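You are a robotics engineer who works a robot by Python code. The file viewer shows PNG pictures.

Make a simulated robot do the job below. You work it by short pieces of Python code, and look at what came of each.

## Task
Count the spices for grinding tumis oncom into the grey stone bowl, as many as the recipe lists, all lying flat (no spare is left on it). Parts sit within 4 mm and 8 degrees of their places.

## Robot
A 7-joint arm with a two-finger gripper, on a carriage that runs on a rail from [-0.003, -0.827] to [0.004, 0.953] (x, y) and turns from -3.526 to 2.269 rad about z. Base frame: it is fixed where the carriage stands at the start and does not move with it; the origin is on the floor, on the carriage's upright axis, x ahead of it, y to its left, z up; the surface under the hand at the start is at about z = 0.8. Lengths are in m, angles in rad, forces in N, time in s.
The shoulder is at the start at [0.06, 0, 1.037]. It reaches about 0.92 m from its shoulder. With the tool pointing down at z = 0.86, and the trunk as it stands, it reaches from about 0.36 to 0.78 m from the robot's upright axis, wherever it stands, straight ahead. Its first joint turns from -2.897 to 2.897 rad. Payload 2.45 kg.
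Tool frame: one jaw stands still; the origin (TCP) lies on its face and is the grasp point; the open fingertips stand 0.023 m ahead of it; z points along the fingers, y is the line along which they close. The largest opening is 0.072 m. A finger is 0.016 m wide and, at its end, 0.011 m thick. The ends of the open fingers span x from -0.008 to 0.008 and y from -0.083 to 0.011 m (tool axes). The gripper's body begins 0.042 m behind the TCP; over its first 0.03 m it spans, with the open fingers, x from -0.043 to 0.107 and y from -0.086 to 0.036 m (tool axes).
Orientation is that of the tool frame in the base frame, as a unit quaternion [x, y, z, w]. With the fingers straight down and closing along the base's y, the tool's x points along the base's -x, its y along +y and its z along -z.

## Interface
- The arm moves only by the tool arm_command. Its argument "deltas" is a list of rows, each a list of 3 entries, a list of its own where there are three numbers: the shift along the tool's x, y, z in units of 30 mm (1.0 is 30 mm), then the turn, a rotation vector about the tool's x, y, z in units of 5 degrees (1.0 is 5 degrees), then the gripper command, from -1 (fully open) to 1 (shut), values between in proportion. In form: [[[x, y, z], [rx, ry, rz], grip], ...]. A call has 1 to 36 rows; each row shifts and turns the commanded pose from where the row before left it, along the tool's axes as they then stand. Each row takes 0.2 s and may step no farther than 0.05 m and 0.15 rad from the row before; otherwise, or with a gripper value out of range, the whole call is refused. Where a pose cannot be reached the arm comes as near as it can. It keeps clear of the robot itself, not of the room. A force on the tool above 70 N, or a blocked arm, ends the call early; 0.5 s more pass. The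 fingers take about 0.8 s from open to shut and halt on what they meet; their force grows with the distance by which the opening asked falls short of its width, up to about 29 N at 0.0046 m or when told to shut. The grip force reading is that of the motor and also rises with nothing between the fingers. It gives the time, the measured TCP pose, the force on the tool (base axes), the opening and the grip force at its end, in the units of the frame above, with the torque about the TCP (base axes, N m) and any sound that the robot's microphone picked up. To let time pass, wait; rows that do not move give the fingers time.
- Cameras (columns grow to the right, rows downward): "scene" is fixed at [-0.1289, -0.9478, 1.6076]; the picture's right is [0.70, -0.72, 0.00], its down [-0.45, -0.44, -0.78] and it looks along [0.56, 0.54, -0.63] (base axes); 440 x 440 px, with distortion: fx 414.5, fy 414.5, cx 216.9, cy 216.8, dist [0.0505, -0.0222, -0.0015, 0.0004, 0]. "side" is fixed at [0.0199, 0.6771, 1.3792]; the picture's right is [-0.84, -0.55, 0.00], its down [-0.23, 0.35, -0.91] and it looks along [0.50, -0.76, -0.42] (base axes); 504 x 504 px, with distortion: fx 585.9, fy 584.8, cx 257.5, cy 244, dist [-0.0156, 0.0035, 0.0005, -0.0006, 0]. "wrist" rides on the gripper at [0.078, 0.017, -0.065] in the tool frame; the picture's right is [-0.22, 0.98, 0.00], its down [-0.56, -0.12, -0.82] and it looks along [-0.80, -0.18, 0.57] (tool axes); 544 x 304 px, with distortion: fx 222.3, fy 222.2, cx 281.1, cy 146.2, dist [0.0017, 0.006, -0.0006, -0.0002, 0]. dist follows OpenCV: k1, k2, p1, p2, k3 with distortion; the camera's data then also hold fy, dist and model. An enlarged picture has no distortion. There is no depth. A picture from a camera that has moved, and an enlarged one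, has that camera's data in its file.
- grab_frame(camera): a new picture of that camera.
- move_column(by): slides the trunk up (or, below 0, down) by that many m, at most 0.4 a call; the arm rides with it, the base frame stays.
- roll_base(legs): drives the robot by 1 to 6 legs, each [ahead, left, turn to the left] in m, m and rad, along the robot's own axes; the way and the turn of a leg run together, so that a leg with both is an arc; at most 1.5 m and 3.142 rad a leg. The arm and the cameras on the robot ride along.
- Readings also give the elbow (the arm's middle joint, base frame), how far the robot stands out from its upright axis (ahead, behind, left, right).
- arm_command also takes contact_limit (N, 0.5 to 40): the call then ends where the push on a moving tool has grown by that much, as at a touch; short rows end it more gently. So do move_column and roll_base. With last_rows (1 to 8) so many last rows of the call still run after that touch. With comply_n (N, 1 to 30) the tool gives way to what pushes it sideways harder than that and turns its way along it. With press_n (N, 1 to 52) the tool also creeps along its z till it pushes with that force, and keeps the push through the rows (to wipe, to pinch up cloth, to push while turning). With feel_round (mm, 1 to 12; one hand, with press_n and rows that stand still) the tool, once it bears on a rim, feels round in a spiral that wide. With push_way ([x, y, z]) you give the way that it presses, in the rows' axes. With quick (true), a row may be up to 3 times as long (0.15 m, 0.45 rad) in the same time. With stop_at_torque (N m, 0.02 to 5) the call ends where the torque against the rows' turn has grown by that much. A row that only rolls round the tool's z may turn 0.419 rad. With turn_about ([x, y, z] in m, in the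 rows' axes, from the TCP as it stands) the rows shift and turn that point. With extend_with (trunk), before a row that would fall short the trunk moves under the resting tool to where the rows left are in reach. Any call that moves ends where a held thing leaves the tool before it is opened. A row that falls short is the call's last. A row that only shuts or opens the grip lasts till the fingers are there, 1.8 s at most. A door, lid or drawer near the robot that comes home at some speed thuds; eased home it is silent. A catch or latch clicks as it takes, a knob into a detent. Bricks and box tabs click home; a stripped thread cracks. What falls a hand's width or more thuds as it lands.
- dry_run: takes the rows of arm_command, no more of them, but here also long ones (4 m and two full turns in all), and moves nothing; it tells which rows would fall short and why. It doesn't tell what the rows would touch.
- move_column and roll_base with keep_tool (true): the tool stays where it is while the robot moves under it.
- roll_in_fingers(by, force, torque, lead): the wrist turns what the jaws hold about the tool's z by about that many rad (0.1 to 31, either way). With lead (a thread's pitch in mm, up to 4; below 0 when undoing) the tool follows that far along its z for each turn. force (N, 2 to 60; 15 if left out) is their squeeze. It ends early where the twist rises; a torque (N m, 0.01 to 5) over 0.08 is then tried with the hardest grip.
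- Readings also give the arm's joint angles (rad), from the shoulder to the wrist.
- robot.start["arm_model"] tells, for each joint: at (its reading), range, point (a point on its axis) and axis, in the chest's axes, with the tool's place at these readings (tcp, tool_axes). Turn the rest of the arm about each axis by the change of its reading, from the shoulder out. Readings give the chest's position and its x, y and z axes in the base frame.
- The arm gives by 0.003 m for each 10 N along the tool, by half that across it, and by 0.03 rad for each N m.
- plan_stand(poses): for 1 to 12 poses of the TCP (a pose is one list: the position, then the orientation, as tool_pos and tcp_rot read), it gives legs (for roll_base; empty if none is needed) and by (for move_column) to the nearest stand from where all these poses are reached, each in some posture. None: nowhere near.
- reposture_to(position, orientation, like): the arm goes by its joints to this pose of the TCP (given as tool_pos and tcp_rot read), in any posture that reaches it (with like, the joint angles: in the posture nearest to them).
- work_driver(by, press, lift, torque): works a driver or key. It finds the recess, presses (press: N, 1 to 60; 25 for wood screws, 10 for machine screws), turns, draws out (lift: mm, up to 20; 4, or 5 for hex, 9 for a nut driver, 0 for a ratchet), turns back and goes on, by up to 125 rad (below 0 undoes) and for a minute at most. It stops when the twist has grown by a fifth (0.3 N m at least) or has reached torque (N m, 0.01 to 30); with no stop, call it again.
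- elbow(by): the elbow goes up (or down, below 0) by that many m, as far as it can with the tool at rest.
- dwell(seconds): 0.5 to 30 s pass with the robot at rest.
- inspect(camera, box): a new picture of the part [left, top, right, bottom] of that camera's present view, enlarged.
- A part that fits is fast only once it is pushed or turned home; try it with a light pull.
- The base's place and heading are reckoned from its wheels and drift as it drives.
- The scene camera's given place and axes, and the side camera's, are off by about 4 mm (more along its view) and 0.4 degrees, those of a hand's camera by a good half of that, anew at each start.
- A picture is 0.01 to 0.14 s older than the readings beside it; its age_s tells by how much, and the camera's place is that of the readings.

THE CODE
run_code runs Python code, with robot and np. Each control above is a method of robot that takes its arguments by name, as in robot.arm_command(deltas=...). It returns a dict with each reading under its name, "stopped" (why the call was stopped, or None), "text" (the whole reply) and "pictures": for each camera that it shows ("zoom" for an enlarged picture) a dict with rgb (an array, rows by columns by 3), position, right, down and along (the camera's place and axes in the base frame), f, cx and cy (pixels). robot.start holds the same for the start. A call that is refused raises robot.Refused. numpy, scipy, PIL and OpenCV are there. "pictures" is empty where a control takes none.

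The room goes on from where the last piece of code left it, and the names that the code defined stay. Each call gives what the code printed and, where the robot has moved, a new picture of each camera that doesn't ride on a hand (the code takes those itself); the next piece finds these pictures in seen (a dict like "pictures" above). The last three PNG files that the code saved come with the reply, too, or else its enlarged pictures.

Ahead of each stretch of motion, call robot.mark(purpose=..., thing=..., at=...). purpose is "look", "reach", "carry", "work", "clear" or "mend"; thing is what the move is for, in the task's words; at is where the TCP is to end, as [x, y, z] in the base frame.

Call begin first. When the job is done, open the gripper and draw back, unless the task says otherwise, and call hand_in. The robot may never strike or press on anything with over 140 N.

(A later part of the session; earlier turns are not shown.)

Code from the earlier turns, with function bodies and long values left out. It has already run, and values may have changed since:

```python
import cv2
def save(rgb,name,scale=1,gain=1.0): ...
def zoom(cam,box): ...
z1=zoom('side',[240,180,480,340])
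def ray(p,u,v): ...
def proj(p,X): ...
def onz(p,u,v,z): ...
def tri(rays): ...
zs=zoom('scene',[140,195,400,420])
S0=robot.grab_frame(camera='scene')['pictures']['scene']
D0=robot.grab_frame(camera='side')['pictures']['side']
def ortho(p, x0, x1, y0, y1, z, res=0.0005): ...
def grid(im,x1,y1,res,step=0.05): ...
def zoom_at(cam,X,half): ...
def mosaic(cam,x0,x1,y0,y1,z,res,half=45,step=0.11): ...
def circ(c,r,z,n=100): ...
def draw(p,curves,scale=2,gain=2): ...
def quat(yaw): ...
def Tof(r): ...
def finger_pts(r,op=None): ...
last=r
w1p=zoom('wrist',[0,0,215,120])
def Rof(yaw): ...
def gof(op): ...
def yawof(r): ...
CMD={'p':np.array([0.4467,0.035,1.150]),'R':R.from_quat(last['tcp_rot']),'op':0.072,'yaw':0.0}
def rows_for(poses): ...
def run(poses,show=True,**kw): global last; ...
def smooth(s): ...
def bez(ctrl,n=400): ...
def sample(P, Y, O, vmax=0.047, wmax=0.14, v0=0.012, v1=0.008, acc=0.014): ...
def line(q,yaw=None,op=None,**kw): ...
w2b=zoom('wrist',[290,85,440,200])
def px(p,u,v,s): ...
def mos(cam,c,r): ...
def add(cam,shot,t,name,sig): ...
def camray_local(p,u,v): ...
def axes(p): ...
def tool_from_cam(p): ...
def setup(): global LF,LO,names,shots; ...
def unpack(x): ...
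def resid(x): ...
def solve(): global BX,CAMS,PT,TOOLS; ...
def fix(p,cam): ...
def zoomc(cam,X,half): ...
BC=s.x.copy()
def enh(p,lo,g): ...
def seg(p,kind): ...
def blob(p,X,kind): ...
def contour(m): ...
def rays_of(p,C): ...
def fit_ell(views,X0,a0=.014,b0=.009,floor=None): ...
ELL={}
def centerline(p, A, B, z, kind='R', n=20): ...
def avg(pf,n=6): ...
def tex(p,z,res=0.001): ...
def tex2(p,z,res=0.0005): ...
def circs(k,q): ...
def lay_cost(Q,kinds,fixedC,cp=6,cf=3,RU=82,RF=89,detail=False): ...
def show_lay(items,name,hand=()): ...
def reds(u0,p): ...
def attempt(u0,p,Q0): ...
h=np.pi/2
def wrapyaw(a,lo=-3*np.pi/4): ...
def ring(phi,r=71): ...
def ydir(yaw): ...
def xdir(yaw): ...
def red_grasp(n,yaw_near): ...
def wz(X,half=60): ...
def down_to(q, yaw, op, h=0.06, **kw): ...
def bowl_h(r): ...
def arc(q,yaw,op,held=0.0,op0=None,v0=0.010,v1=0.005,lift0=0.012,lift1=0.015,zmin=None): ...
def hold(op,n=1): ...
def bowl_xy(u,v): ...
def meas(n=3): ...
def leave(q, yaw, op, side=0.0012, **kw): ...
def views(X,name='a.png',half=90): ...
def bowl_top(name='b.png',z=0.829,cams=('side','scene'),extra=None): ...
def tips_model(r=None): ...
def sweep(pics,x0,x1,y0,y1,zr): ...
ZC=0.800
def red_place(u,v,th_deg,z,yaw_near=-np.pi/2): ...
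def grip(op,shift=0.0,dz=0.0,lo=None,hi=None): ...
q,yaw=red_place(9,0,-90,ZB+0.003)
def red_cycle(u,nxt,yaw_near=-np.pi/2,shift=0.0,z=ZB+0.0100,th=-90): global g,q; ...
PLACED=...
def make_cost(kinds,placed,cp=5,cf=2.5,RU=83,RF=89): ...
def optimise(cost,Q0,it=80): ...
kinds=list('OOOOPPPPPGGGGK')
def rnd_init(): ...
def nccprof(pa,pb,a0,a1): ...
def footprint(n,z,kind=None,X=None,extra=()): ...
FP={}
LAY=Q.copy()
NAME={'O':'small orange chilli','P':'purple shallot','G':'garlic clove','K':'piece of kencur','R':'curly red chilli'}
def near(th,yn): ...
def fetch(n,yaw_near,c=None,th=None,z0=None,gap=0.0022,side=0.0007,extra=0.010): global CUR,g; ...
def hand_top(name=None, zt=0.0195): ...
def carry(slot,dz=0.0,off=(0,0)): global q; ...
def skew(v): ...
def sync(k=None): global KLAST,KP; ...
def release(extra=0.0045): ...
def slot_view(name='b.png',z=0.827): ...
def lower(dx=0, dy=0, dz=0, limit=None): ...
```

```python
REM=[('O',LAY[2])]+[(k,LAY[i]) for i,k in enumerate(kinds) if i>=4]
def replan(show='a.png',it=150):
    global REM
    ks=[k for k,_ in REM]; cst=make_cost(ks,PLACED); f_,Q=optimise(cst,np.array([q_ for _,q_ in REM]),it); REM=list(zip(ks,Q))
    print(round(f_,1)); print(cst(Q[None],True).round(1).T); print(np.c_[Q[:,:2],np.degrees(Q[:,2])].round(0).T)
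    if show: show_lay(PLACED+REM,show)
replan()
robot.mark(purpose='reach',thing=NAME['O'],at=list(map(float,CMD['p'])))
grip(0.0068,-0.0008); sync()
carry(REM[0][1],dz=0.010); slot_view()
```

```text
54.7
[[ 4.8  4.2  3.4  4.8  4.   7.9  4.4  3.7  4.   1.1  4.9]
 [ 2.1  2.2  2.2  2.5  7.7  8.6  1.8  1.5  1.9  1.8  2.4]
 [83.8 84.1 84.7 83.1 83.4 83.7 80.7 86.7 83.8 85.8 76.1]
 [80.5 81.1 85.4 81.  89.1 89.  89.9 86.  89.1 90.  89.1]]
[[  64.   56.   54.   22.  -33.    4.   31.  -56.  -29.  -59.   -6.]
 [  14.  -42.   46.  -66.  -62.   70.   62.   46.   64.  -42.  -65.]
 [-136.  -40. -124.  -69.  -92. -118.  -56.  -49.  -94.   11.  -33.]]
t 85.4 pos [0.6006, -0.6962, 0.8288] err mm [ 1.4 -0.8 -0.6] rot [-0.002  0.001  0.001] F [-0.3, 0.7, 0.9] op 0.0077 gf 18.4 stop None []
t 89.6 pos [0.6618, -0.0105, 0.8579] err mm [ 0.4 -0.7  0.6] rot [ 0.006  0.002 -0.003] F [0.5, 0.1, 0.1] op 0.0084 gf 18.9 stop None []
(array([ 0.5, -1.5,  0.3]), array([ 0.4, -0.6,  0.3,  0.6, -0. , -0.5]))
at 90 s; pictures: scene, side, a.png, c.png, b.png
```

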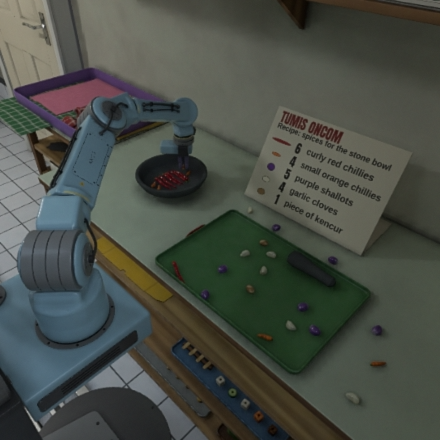

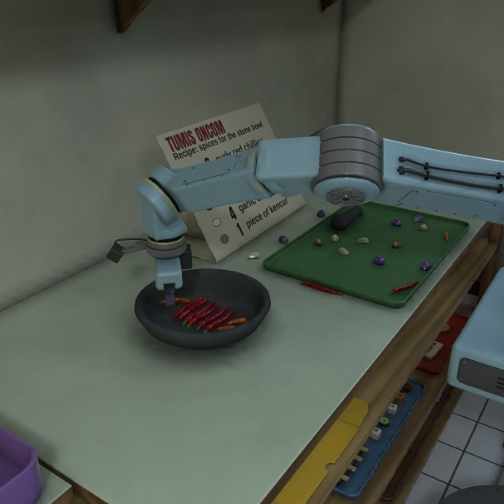

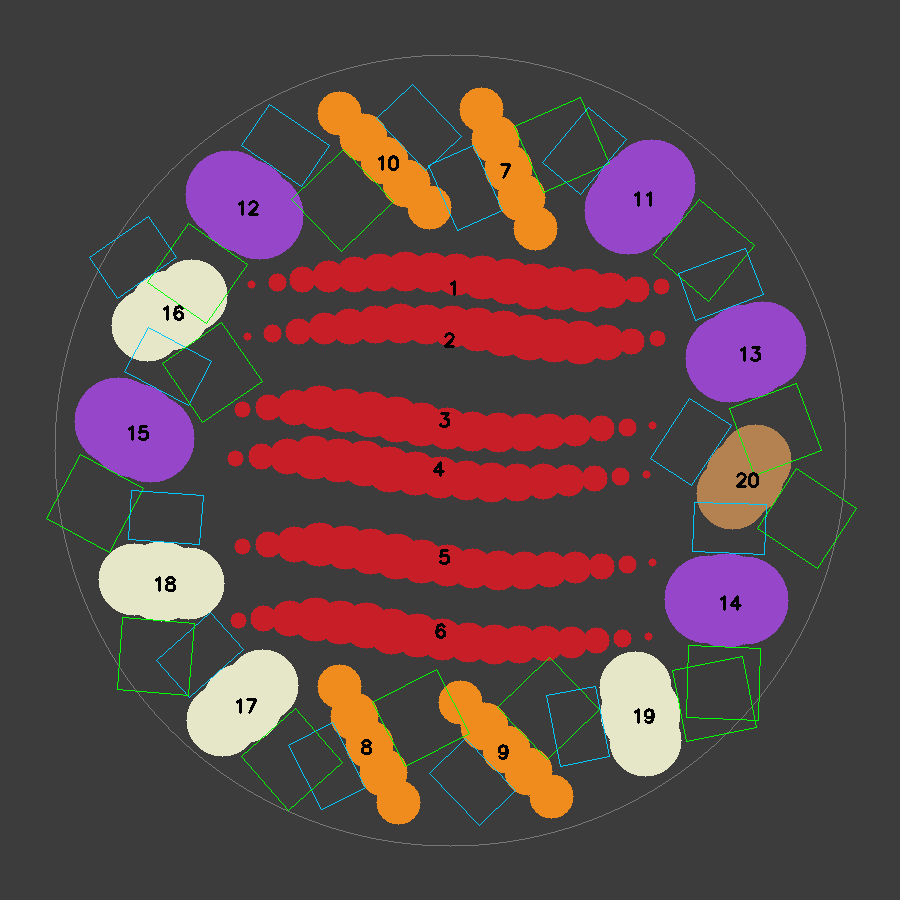

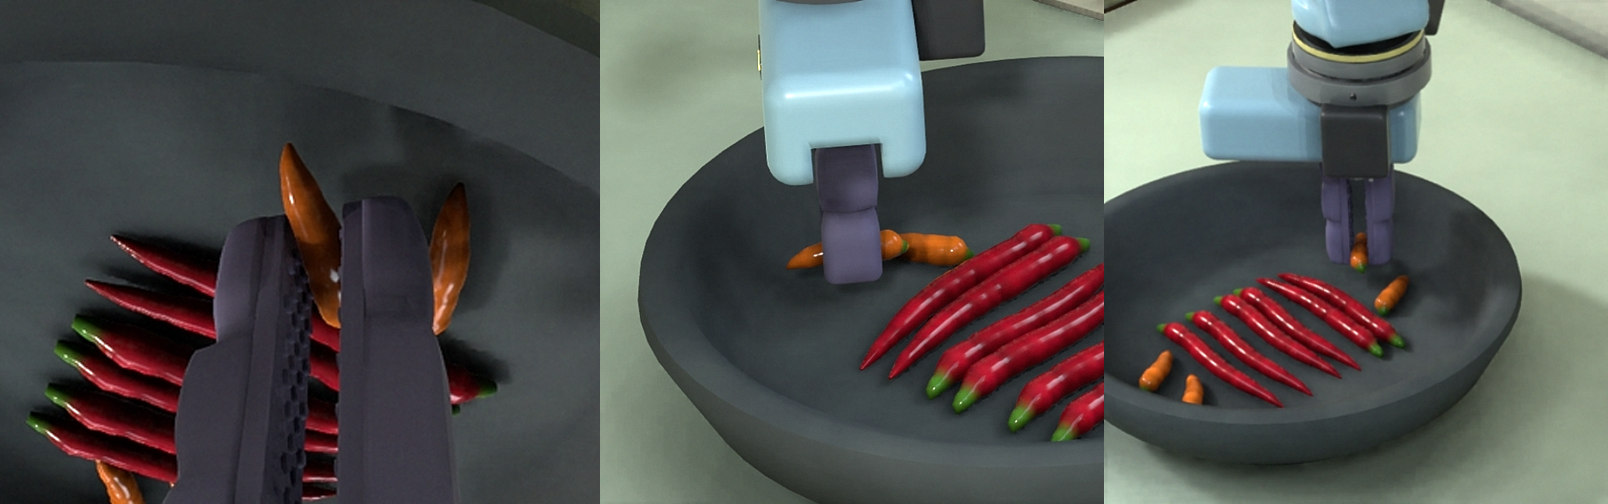

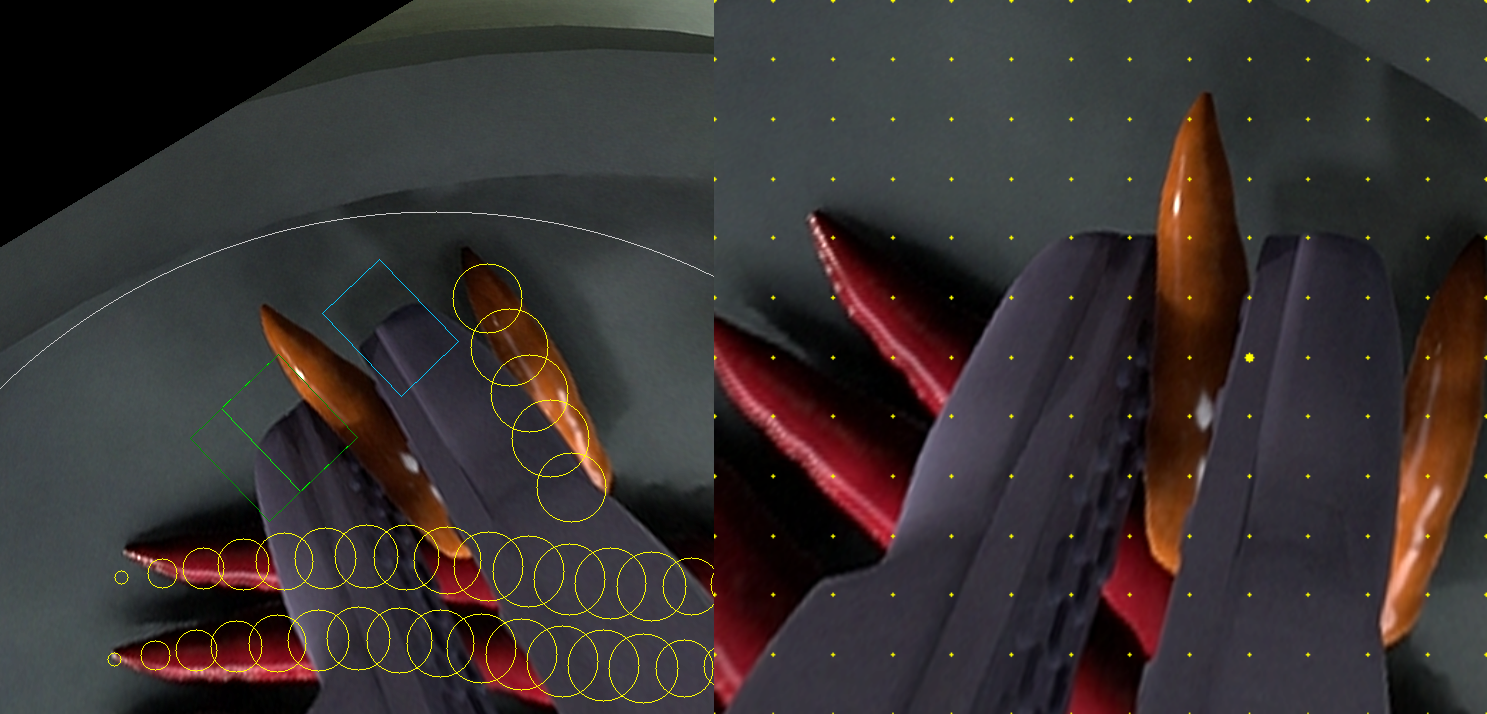

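```python
lower(0,0.3,0.2)
robot.mark(purpose='clear',thing=NAME['O'],at=list(map(float,CMD['p'])))
r=run(hold(0.013)); slot_view('c.png')
PLACED.append(('O',REM.pop(0)[1]))
for z in (0.812,0.816,0.820):
    print(z,[onz(fix(p,c),(u+.5)/s-.5,(v+.5)/s-.5,z)[:2].round(4) for p,c,u,v,s in((w2b,'wrist',650,60,2),(w2b,'wrist',600,275,2),(w1p,'wrist',600,466,2),(zs,'scene',560,222,2.5),(z1,'side',240,407,2))])
# does the elbow/forearm clear the card at the shallot?
c3=tri([ray(fix(z1,'side'),*proj(fix(z1,'side'),PT['C2'])[0]),ray(fix(S0,'scene'),*proj(fix(S0,'scene'),PT['C2'])[0])])
print('card top', tri([ray(fix(D0,'side'),156,134),ray(fix(S0,'scene'),280,106)]),tri([ray(fix(D0,'side'),259.5,101.5),ray(fix(S0,'scene'),411.5,151)]))
```

```text
t 90.4 pos [0.6617, -0.0102, 0.8471] err mm [ 0.3 -0.7 -0.4] rot [ 0.006  0.002 -0.001] F [0.8, 0.7, 0.1] op 0.0084 gf 18.3 stop None []
t 91.0 pos [0.6617, -0.0103, 0.847] err mm [ 0.2 -0.8 -0.6] rot [ 0.    -0.006 -0.003] F [-0.7, 0.0, -0.3] op 0.0122 gf 0.1 stop None []
0.812 [array([ 0.6343, -0.3979]), array([ 0.6326, -0.4796]), array([ 0.6343, -0.388 ]), array([ 0.6409, -0.4131]), array([ 0.6358, -0.4315])]
0.816 [array([ 0.6327, -0.3939]), array([ 0.6311, -0.4739]), array([ 0.6317, -0.3836]), array([ 0.637 , -0.4158]), array([ 0.6315, -0.4237])]
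0.82 [array([ 0.6311, -0.3898]), array([ 0.6295, -0.4683]), array([ 0.6291, -0.3792]), array([ 0.6331, -0.4184]), array([ 0.6272, -0.4159])]
card top (array([ 0.87334047, -0.23105137,  1.06673553]), [np.float64(0.0023702415335284995), np.float64(0.0023702415335285117)]) (array([ 0.88130399, -0.64418629,  1.06881273]), [np.float64(0.0006412539845153736), np.float64(0.0006412539845147769)])
at 91 s; pictures: scene, side, c.png
```

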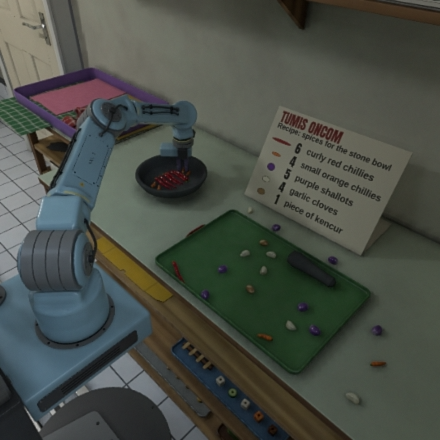

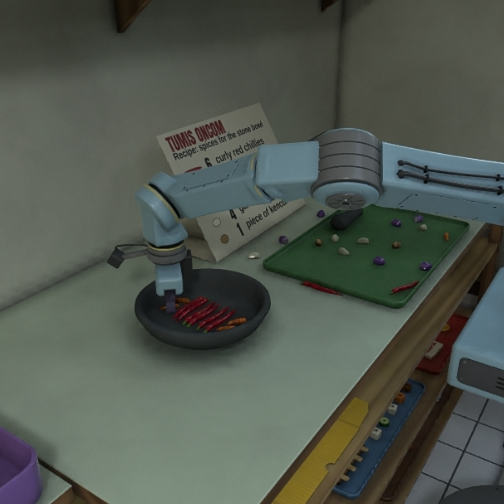

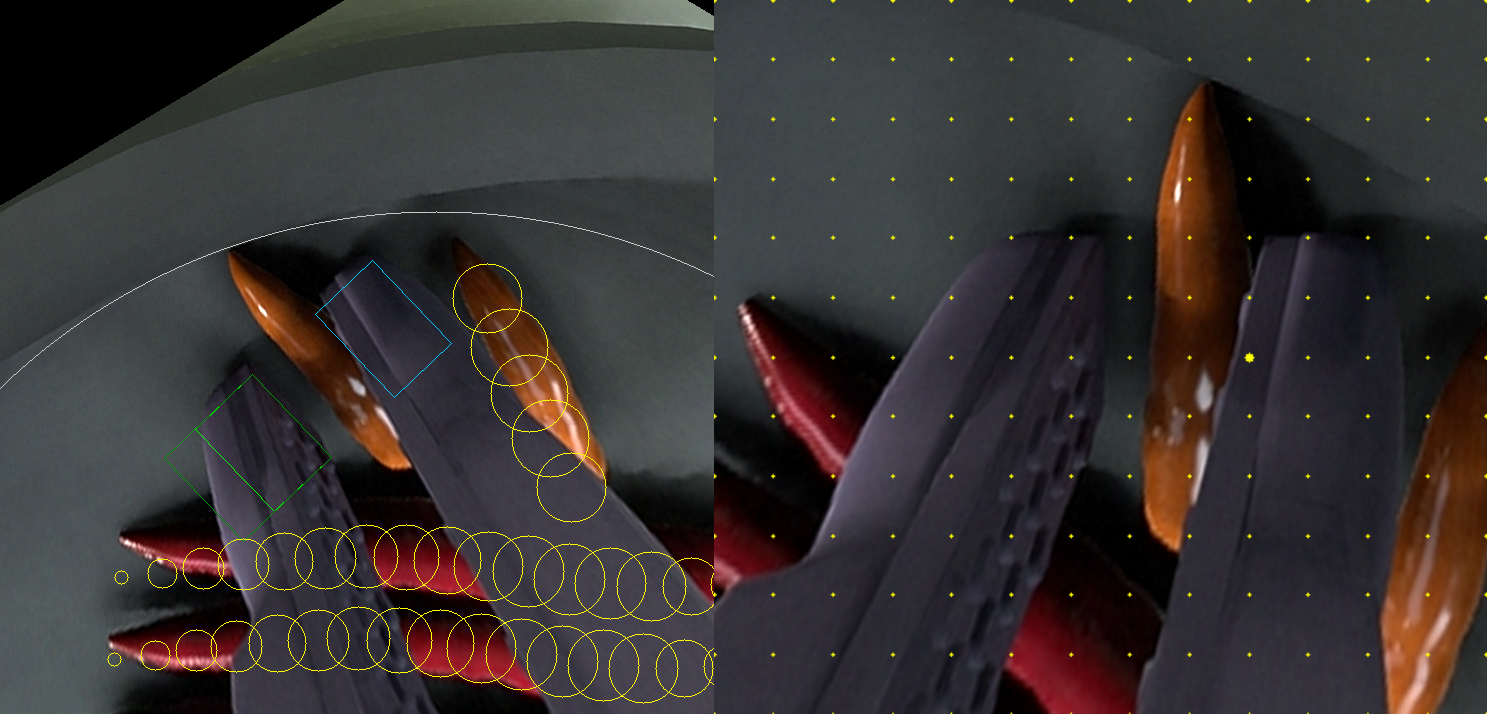

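```python
for n in ['P1','P3','P4','P5','P7','G1','G2','G3','G4','K1','K2']:
    FP[n]['c']=ELL[n][:2].copy(); FP[n]['th']=ELL[n][6]
fetch('P7',-43,z0=ZC,side=0.0005,extra=0.009,gap=0.0025); hand_top('c.png',zt=0.0195);
```

```text
P7 [ 0.6725 -0.4032  0.825 ] -43.0 17
t 94.8 pos [0.6723, -0.4031, 0.824] err mm [-0.2  0.1 -1. ] rot [-0.001 -0.004  0.002] F [0.2, 0.2, 0.1] op 0.0295 gf 0.0 stop None []
at 95 s; pictures: scene, side, a.png, b.png, c.png
```

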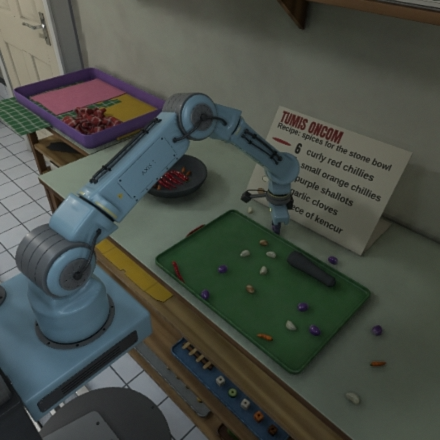

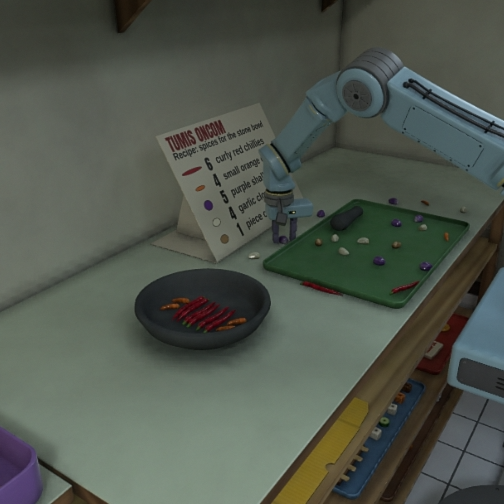

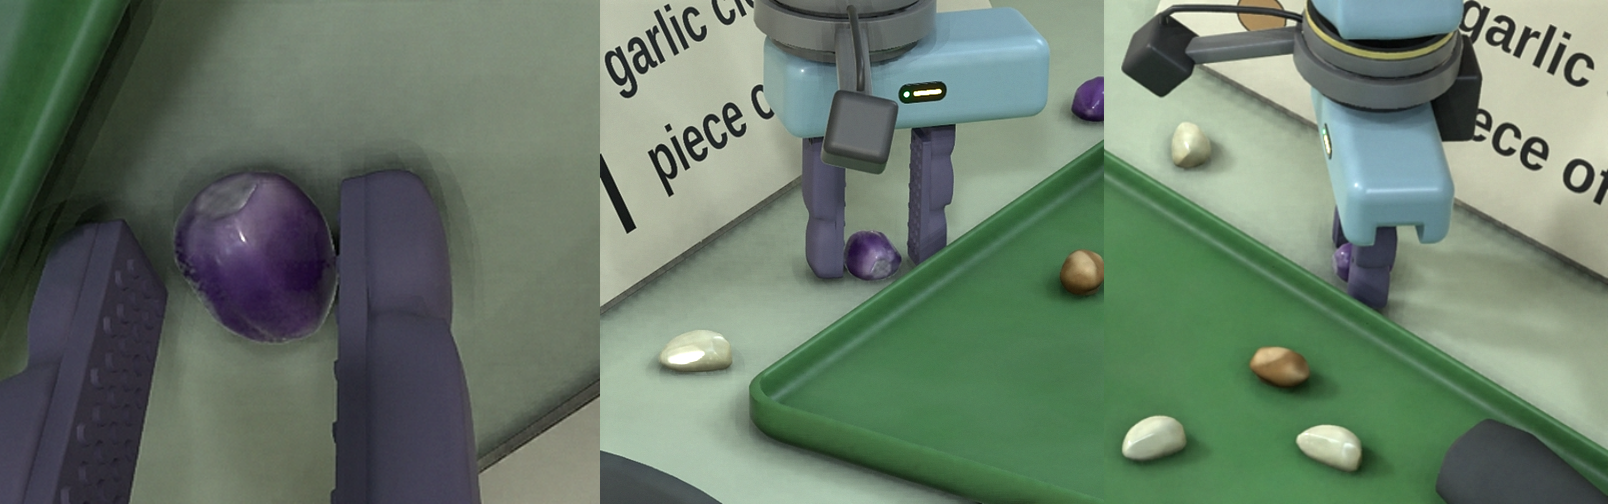

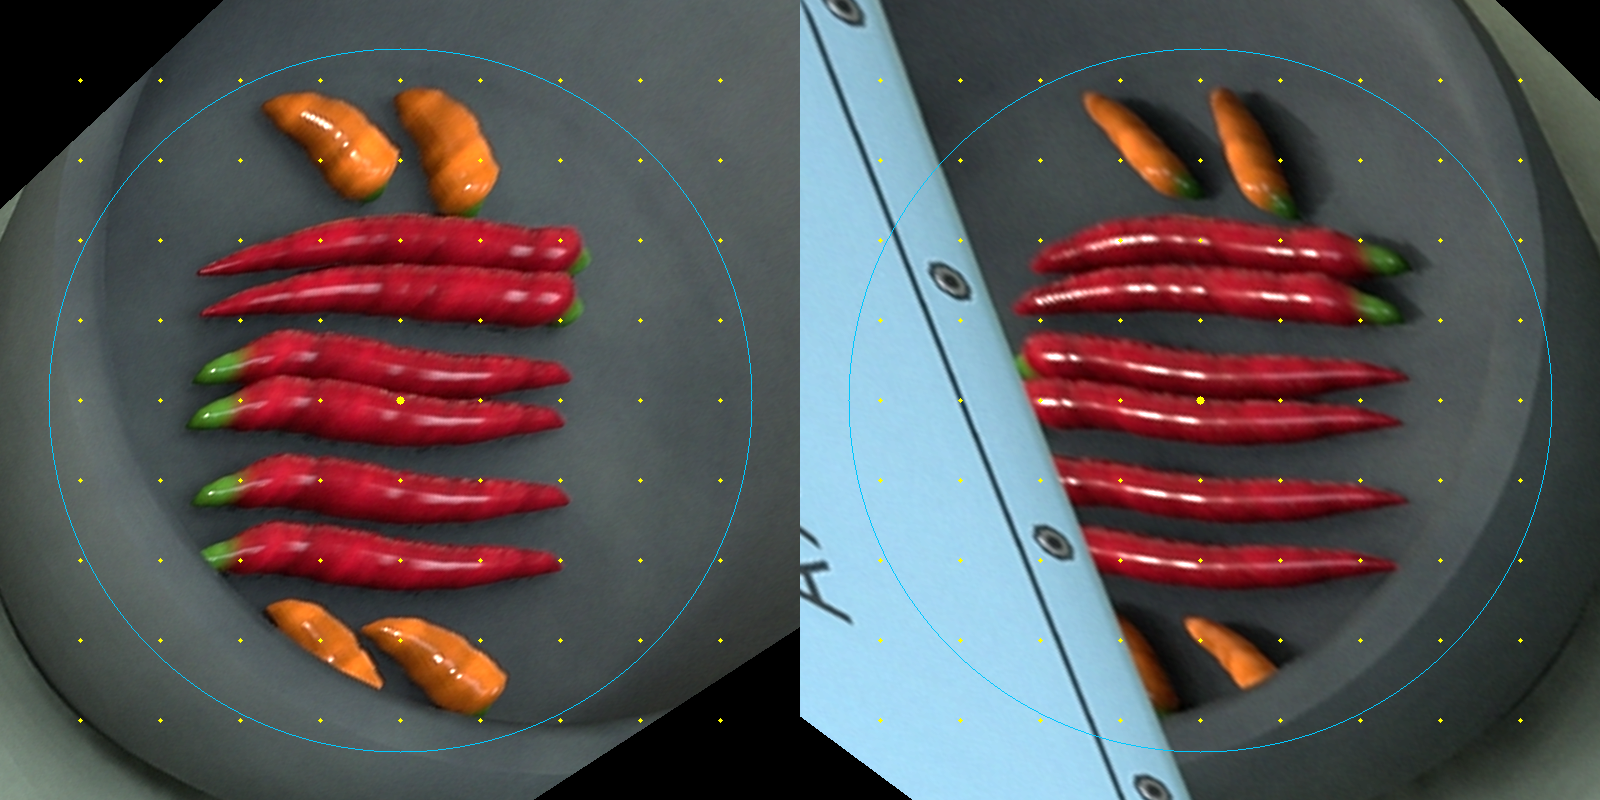

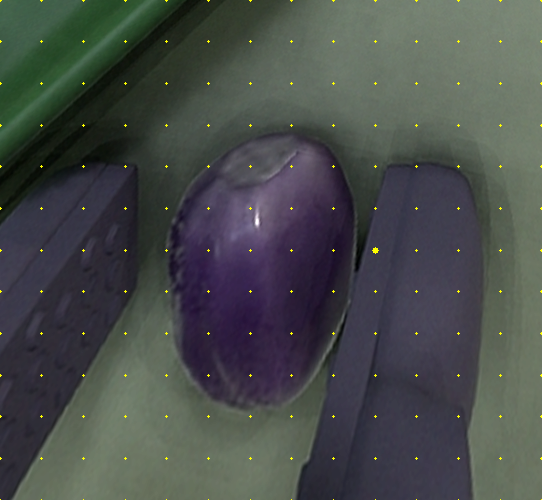

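```python
robot.mark(purpose='reach',thing=NAME['P'],at=list(map(float,CMD['p'])))
grip(0.0182,-0.0012,0.0005); sync()
replan(None)
carry(REM[0][1],dz=0.010); slot_view()
```

```text
t 95.5 pos [0.6711, -0.403, 0.8251] err mm [-0.6  0.9  0.2] rot [-0.002 -0.006  0.002] F [1.1, 0.0, 0.5] op 0.0209 gf 15.8 stop None []
53.8
[[ 4.2  3.4  4.8  4.   7.9  4.4  3.7  4.   1.1  4.9]
 [ 2.2  2.2  2.5  7.7  8.6  1.8  1.5  1.9  1.8  2.4]
 [84.1 84.7 83.1 83.4 83.7 80.7 86.7 83.8 85.8 76.1]
 [81.1 85.4 81.  89.1 89.  89.9 86.  89.1 90.  89.1]]
[[  56.   54.   22.  -33.    4.   31.  -56.  -29.  -59.   -6.]
 [ -42.   46.  -66.  -62.   70.   62.   46.   64.  -42.  -65.]
 [ -40. -124.  -69.  -92. -118.  -56.  -49.  -94.   11.  -33.]]
t 98.4 pos [0.6582, -0.0536, 0.8582] err mm [1.  1.  0.2] rot [-0.003 -0.001 -0.001] F [-0.1, -0.8, -0.1] op 0.0209 gf 15.6 stop None []
(array([ 1.1,  0.7, -0.3]), array([ 0.5,  0.3, -0.2, -0.5, -0.2, -0.3]))
at 98 s; pictures: scene, side, c.png, b.png
```

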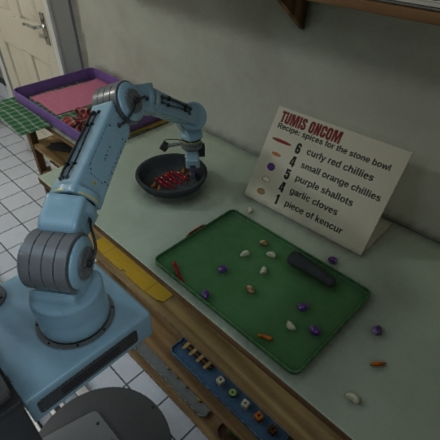

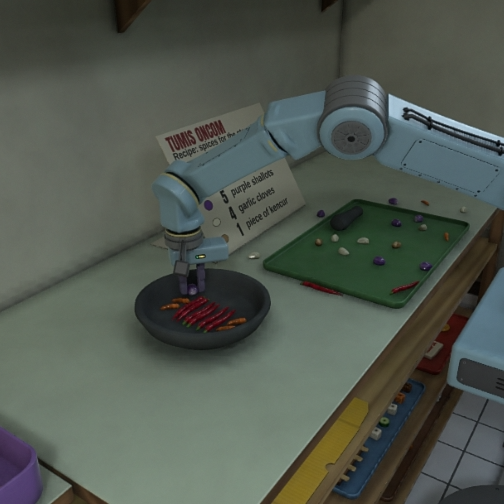

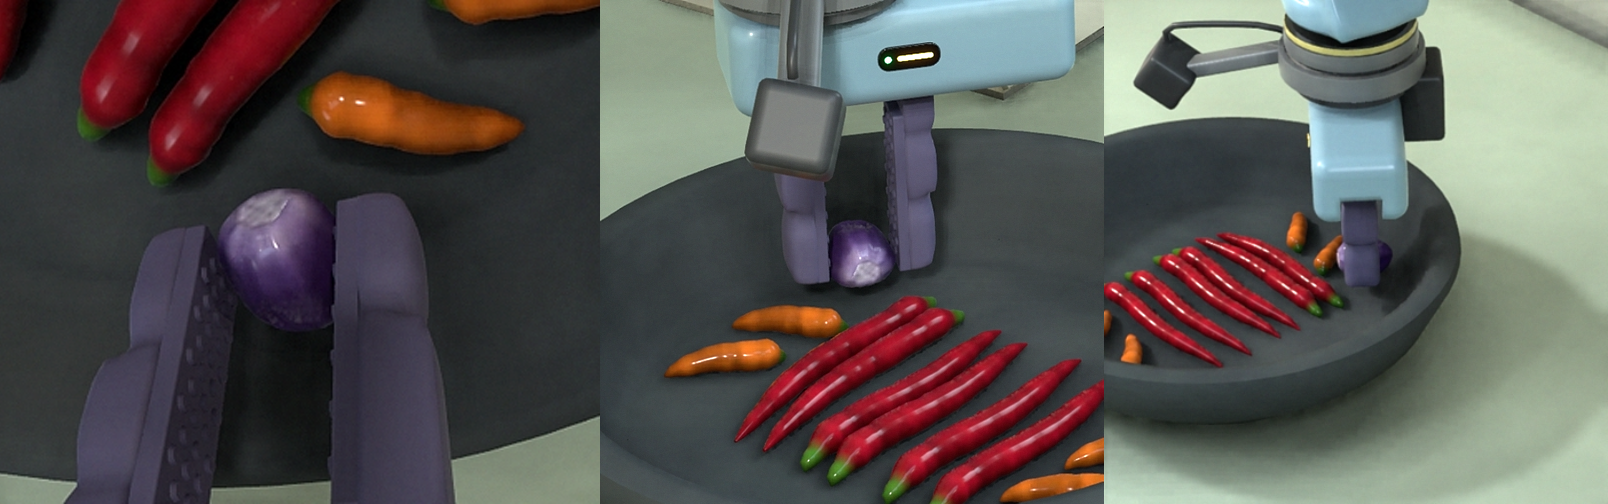

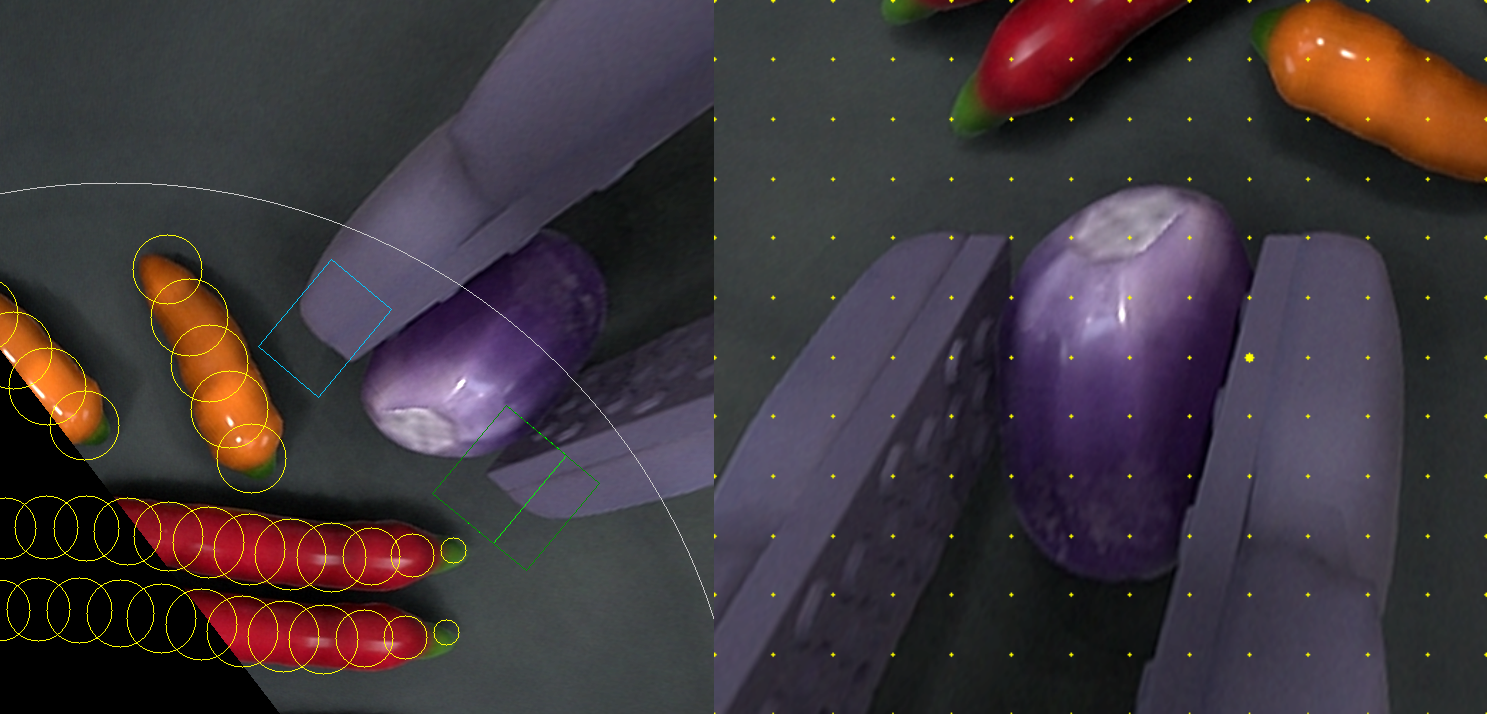

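```python
def put(dx=0,dy=0,dz=0,extra=0.0042):
    r=lower(dx,dy,dz); assert r['stopped'] is None and r['contact_force'][2]<4, r['contact_force']
    robot.mark(purpose='clear',thing=NAME[CUR[0]],at=list(map(float,CMD['p'])))
    r=run(hold(max(last['opening']+extra,CMD['op']+0.0055))); slot_view('c.png')
    k,s=REM.pop(0); PLACED.append((k,s+[dx,dy,0]))
put(-0.5,0,0)
fetch('P4',-95,side=0.0007,gap=0.0025)
```

```text
t 99.3 pos [0.6574, -0.0557, 0.8486] err mm [ 0.7 -1.1  0.6] rot [-0.004 -0.001 -0.001] F [-0.8, 0.5, -0.1] op 0.0209 gf 16.1 stop None []
t 99.9 pos [0.6574, -0.0556, 0.8487] err mm [ 0.6 -1.1  0.7] rot [-0.003 -0.001 -0.001] F [0.4, 0.3, 0.7] op 0.0249 gf 0.2 stop None []
P4 [ 0.4485 -0.705   0.83  ] -95.0 20
t 104.3 pos [0.4469, -0.7054, 0.8302] err mm [-1.6 -0.4  0.2] rot [ 0.004  0.004 -0.001] F [-0.7, 0.0, 0.1] op 0.0308 gf 0.0 stop None []
at 104 s; pictures: scene, side, c.png, a.png, b.png
```

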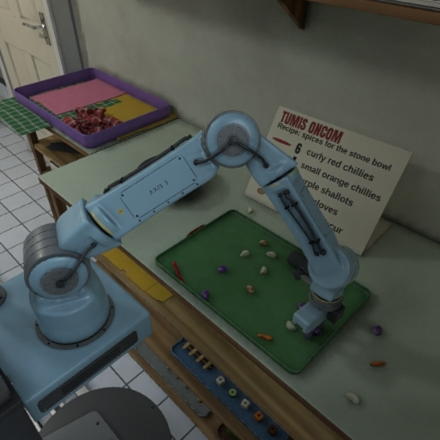

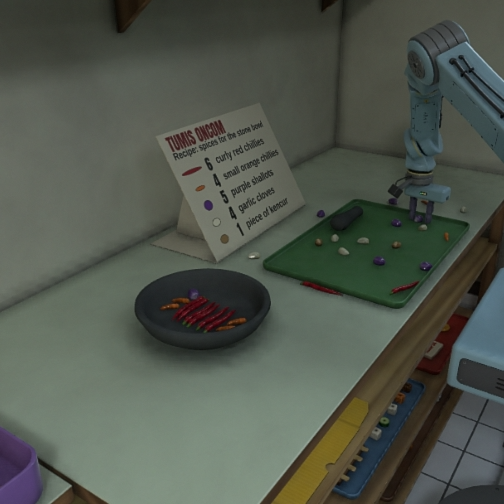

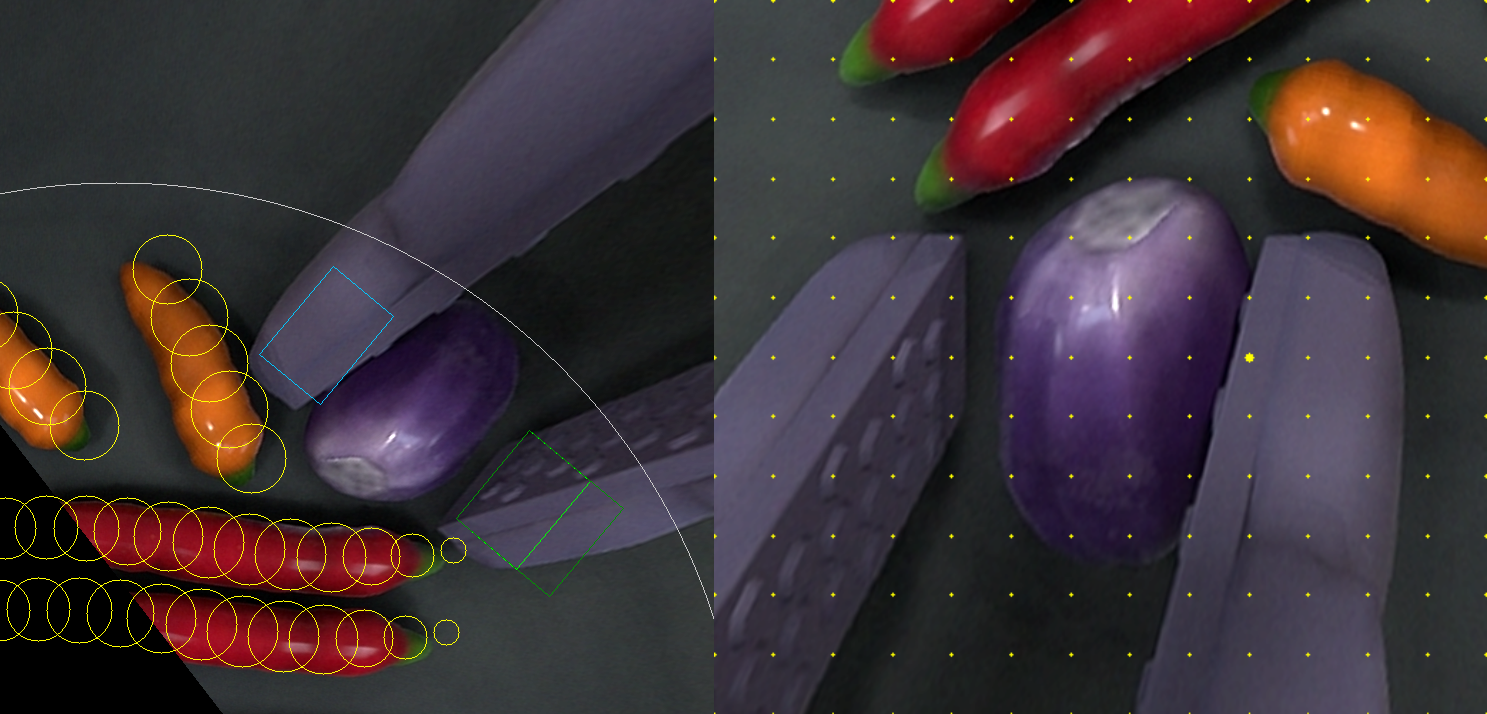

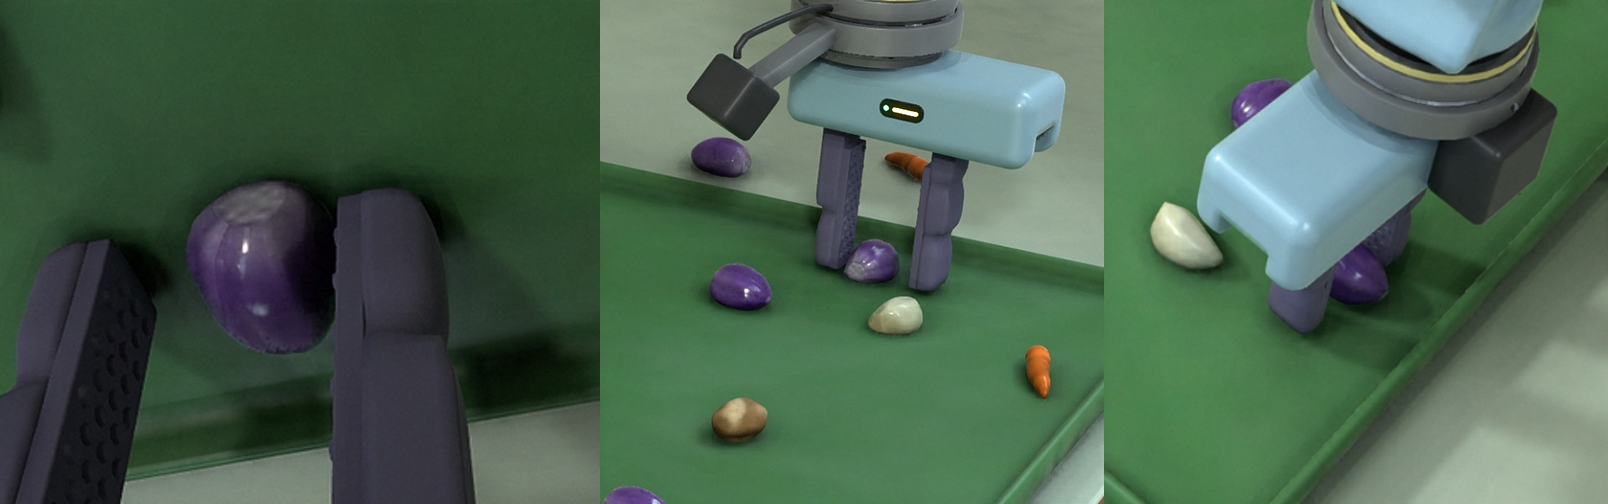

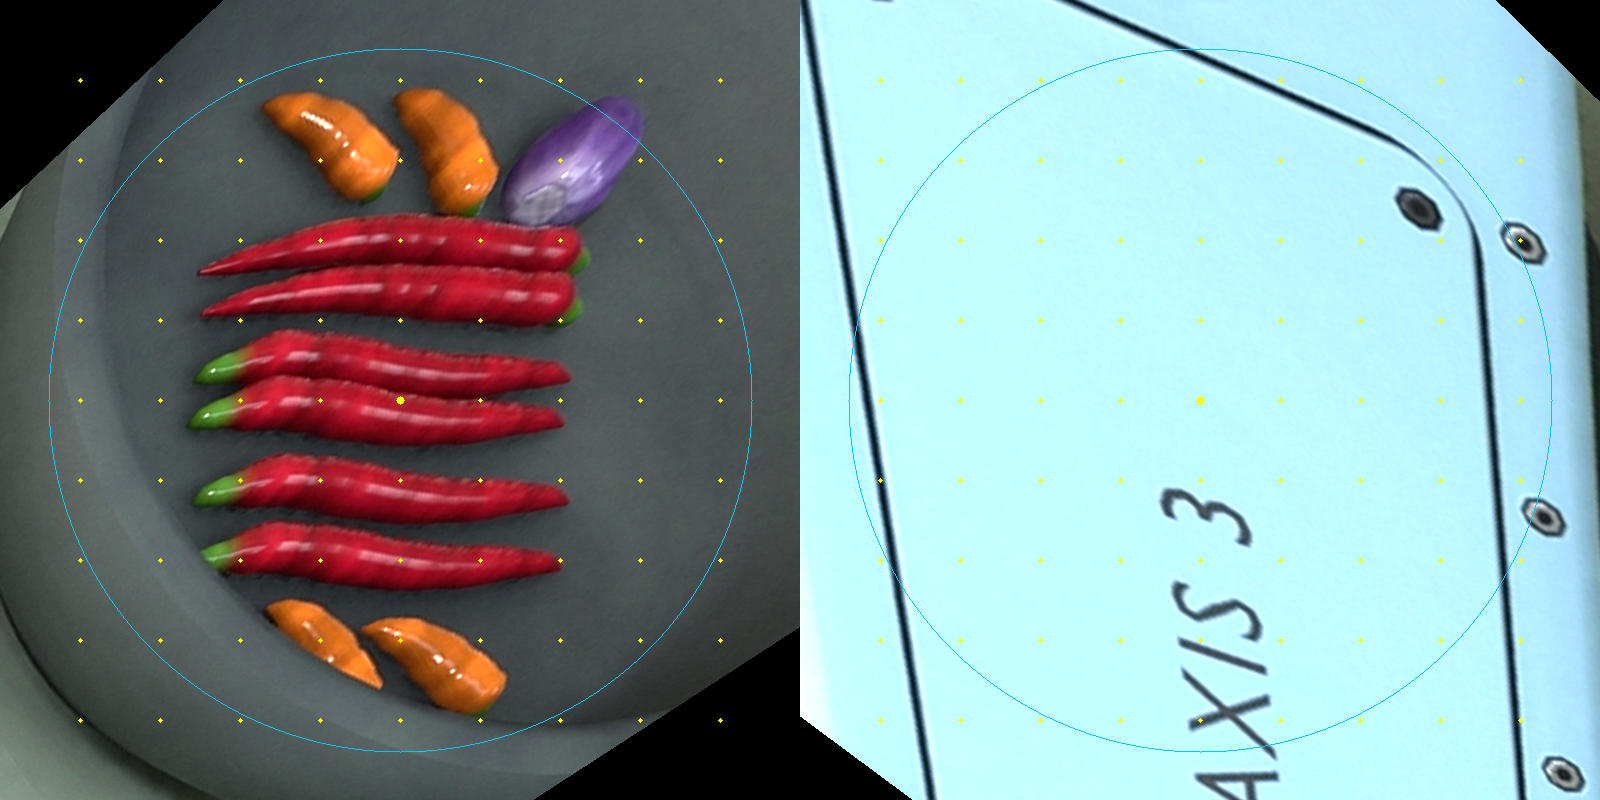

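```python
robot.mark(purpose='reach',thing=NAME['P'],at=list(map(float,CMD['p'])))
grip(0.0178,0,0); sync()
replan(None)
carry(REM[0][1],dz=0.010); slot_view()
```

```text
t 105.1 pos [0.4469, -0.7054, 0.8303] err mm [-1.  -0.1  0.1] rot [ 0.004  0.004 -0.001] F [-0.7, 0.1, -0.3] op 0.0203 gf 17.3 stop None []
52.0
[[ 3.4  4.8  4.   7.9  4.4  3.7  4.   1.1  4.9]
 [ 2.2  2.5  7.7  8.6  1.8  1.5  1.9  1.8  2.4]
 [84.7 83.1 83.4 83.7 80.7 86.7 83.8 85.8 76.1]
 [85.4 81.  89.1 89.  89.9 86.  89.1 90.  89.1]]
[[  54.   22.  -33.    4.   31.  -56.  -29.  -59.   -6.]
 [  46.  -66.  -62.   70.   62.   46.   64.  -42.  -65.]
 [-124.  -69.  -92. -118.  -56.  -49.  -94.   11.  -33.]]
t 109.5 pos [0.6581, 0.0181, 0.8582] err mm [ 0.8 -0.4  0.2] rot [-0.003 -0.004 -0.004] F [-0.4, -0.5, -1.2] op 0.0203 gf 17.6 stop None []
(array([ 0.8, -0.4, -0.2]), array([ 0.5, -0.2, -0.2, -0.3, -0.1, -0.6]))
at 109 s; pictures: scene, side, c.png, b.png
```

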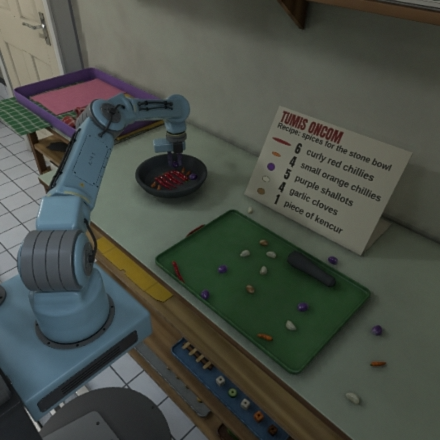

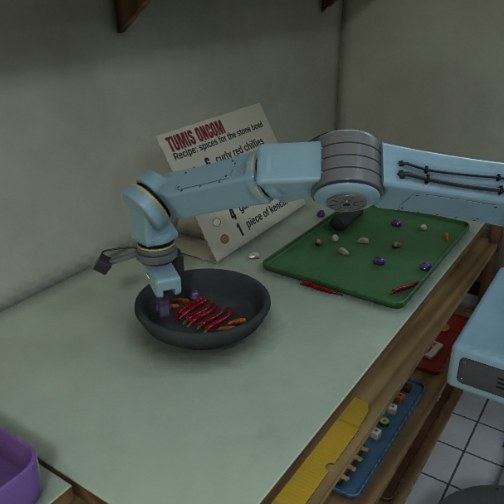

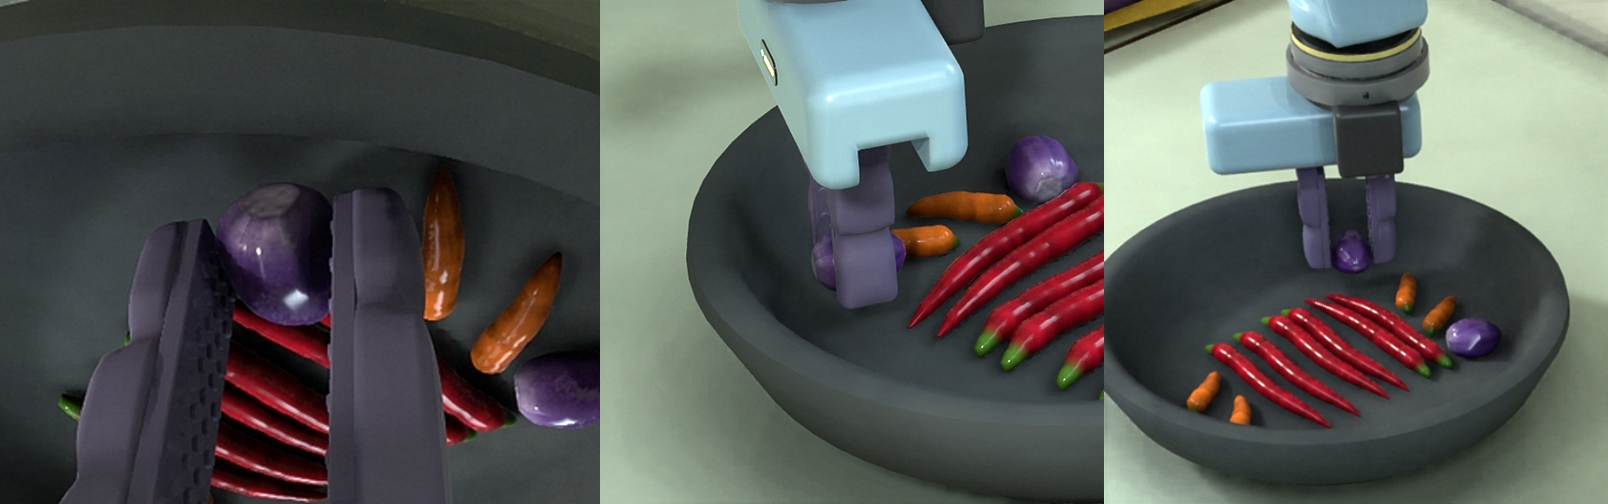

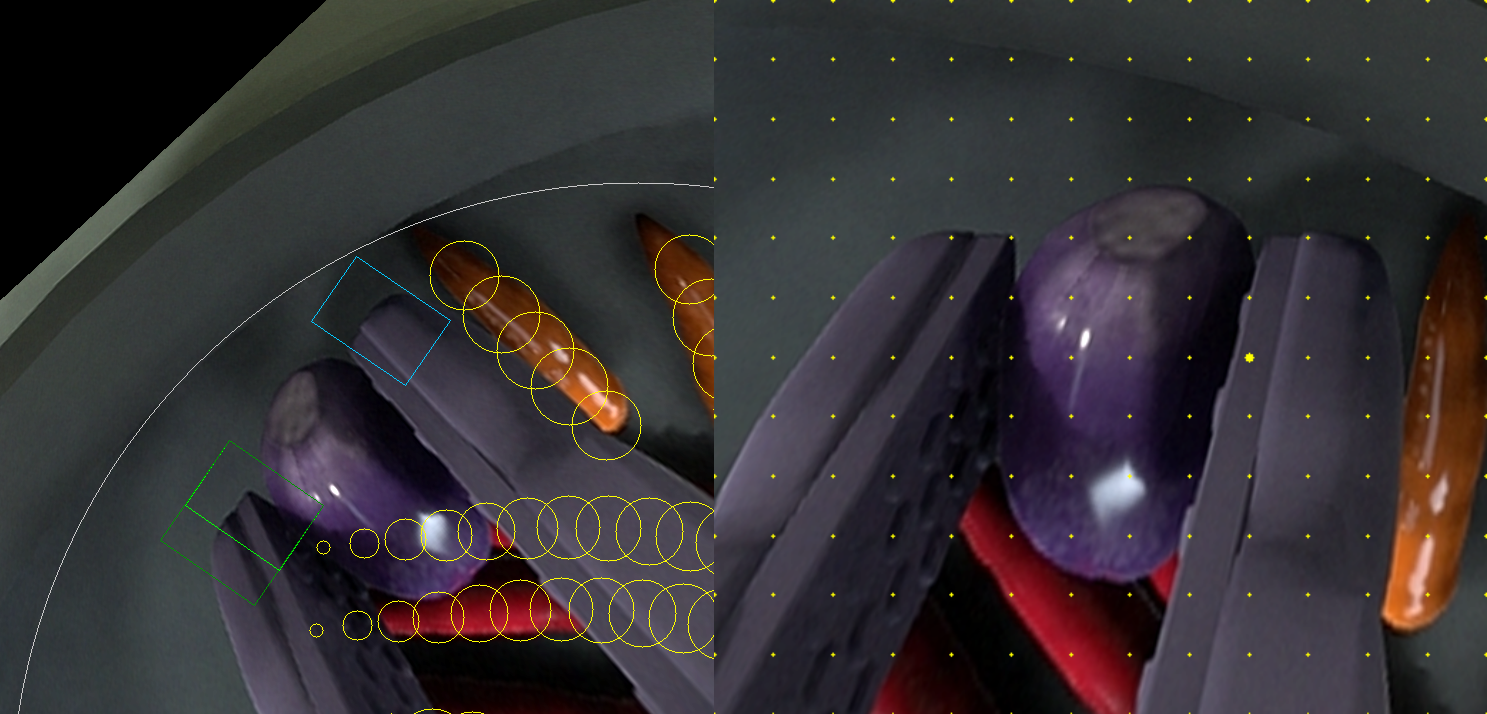

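```python
put(-0.3,0.6,0)
fetch('P1',-10,side=0.0007,gap=0.0025)
```

```text
t 110.3 pos [0.6579, 0.02, 0.8477] err mm [ 0.9  0.9 -0.3] rot [-0.003 -0.004 -0.004] F [-0.5, 0.3, -0.3] op 0.0203 gf 18.0 stop None []
t 110.9 pos [0.6579, 0.0199, 0.8478] err mm [ 0.7  0.7 -0.1] rot [-0.003 -0.004 -0.004] F [1.6, 0.0, 0.4] op 0.0244 gf 0.0 stop None []
P1 [ 0.4274 -0.4086  0.83  ] -10.0 20
t 115.4 pos [0.4263, -0.4094, 0.8288] err mm [-1.1 -0.8 -1.2] rot [-0.004  0.    -0.004] F [-0.4, -0.7, 0.3] op 0.0313 gf 0.0 stop None []
at 115 s; pictures: scene, side, c.png, a.png, b.png
```

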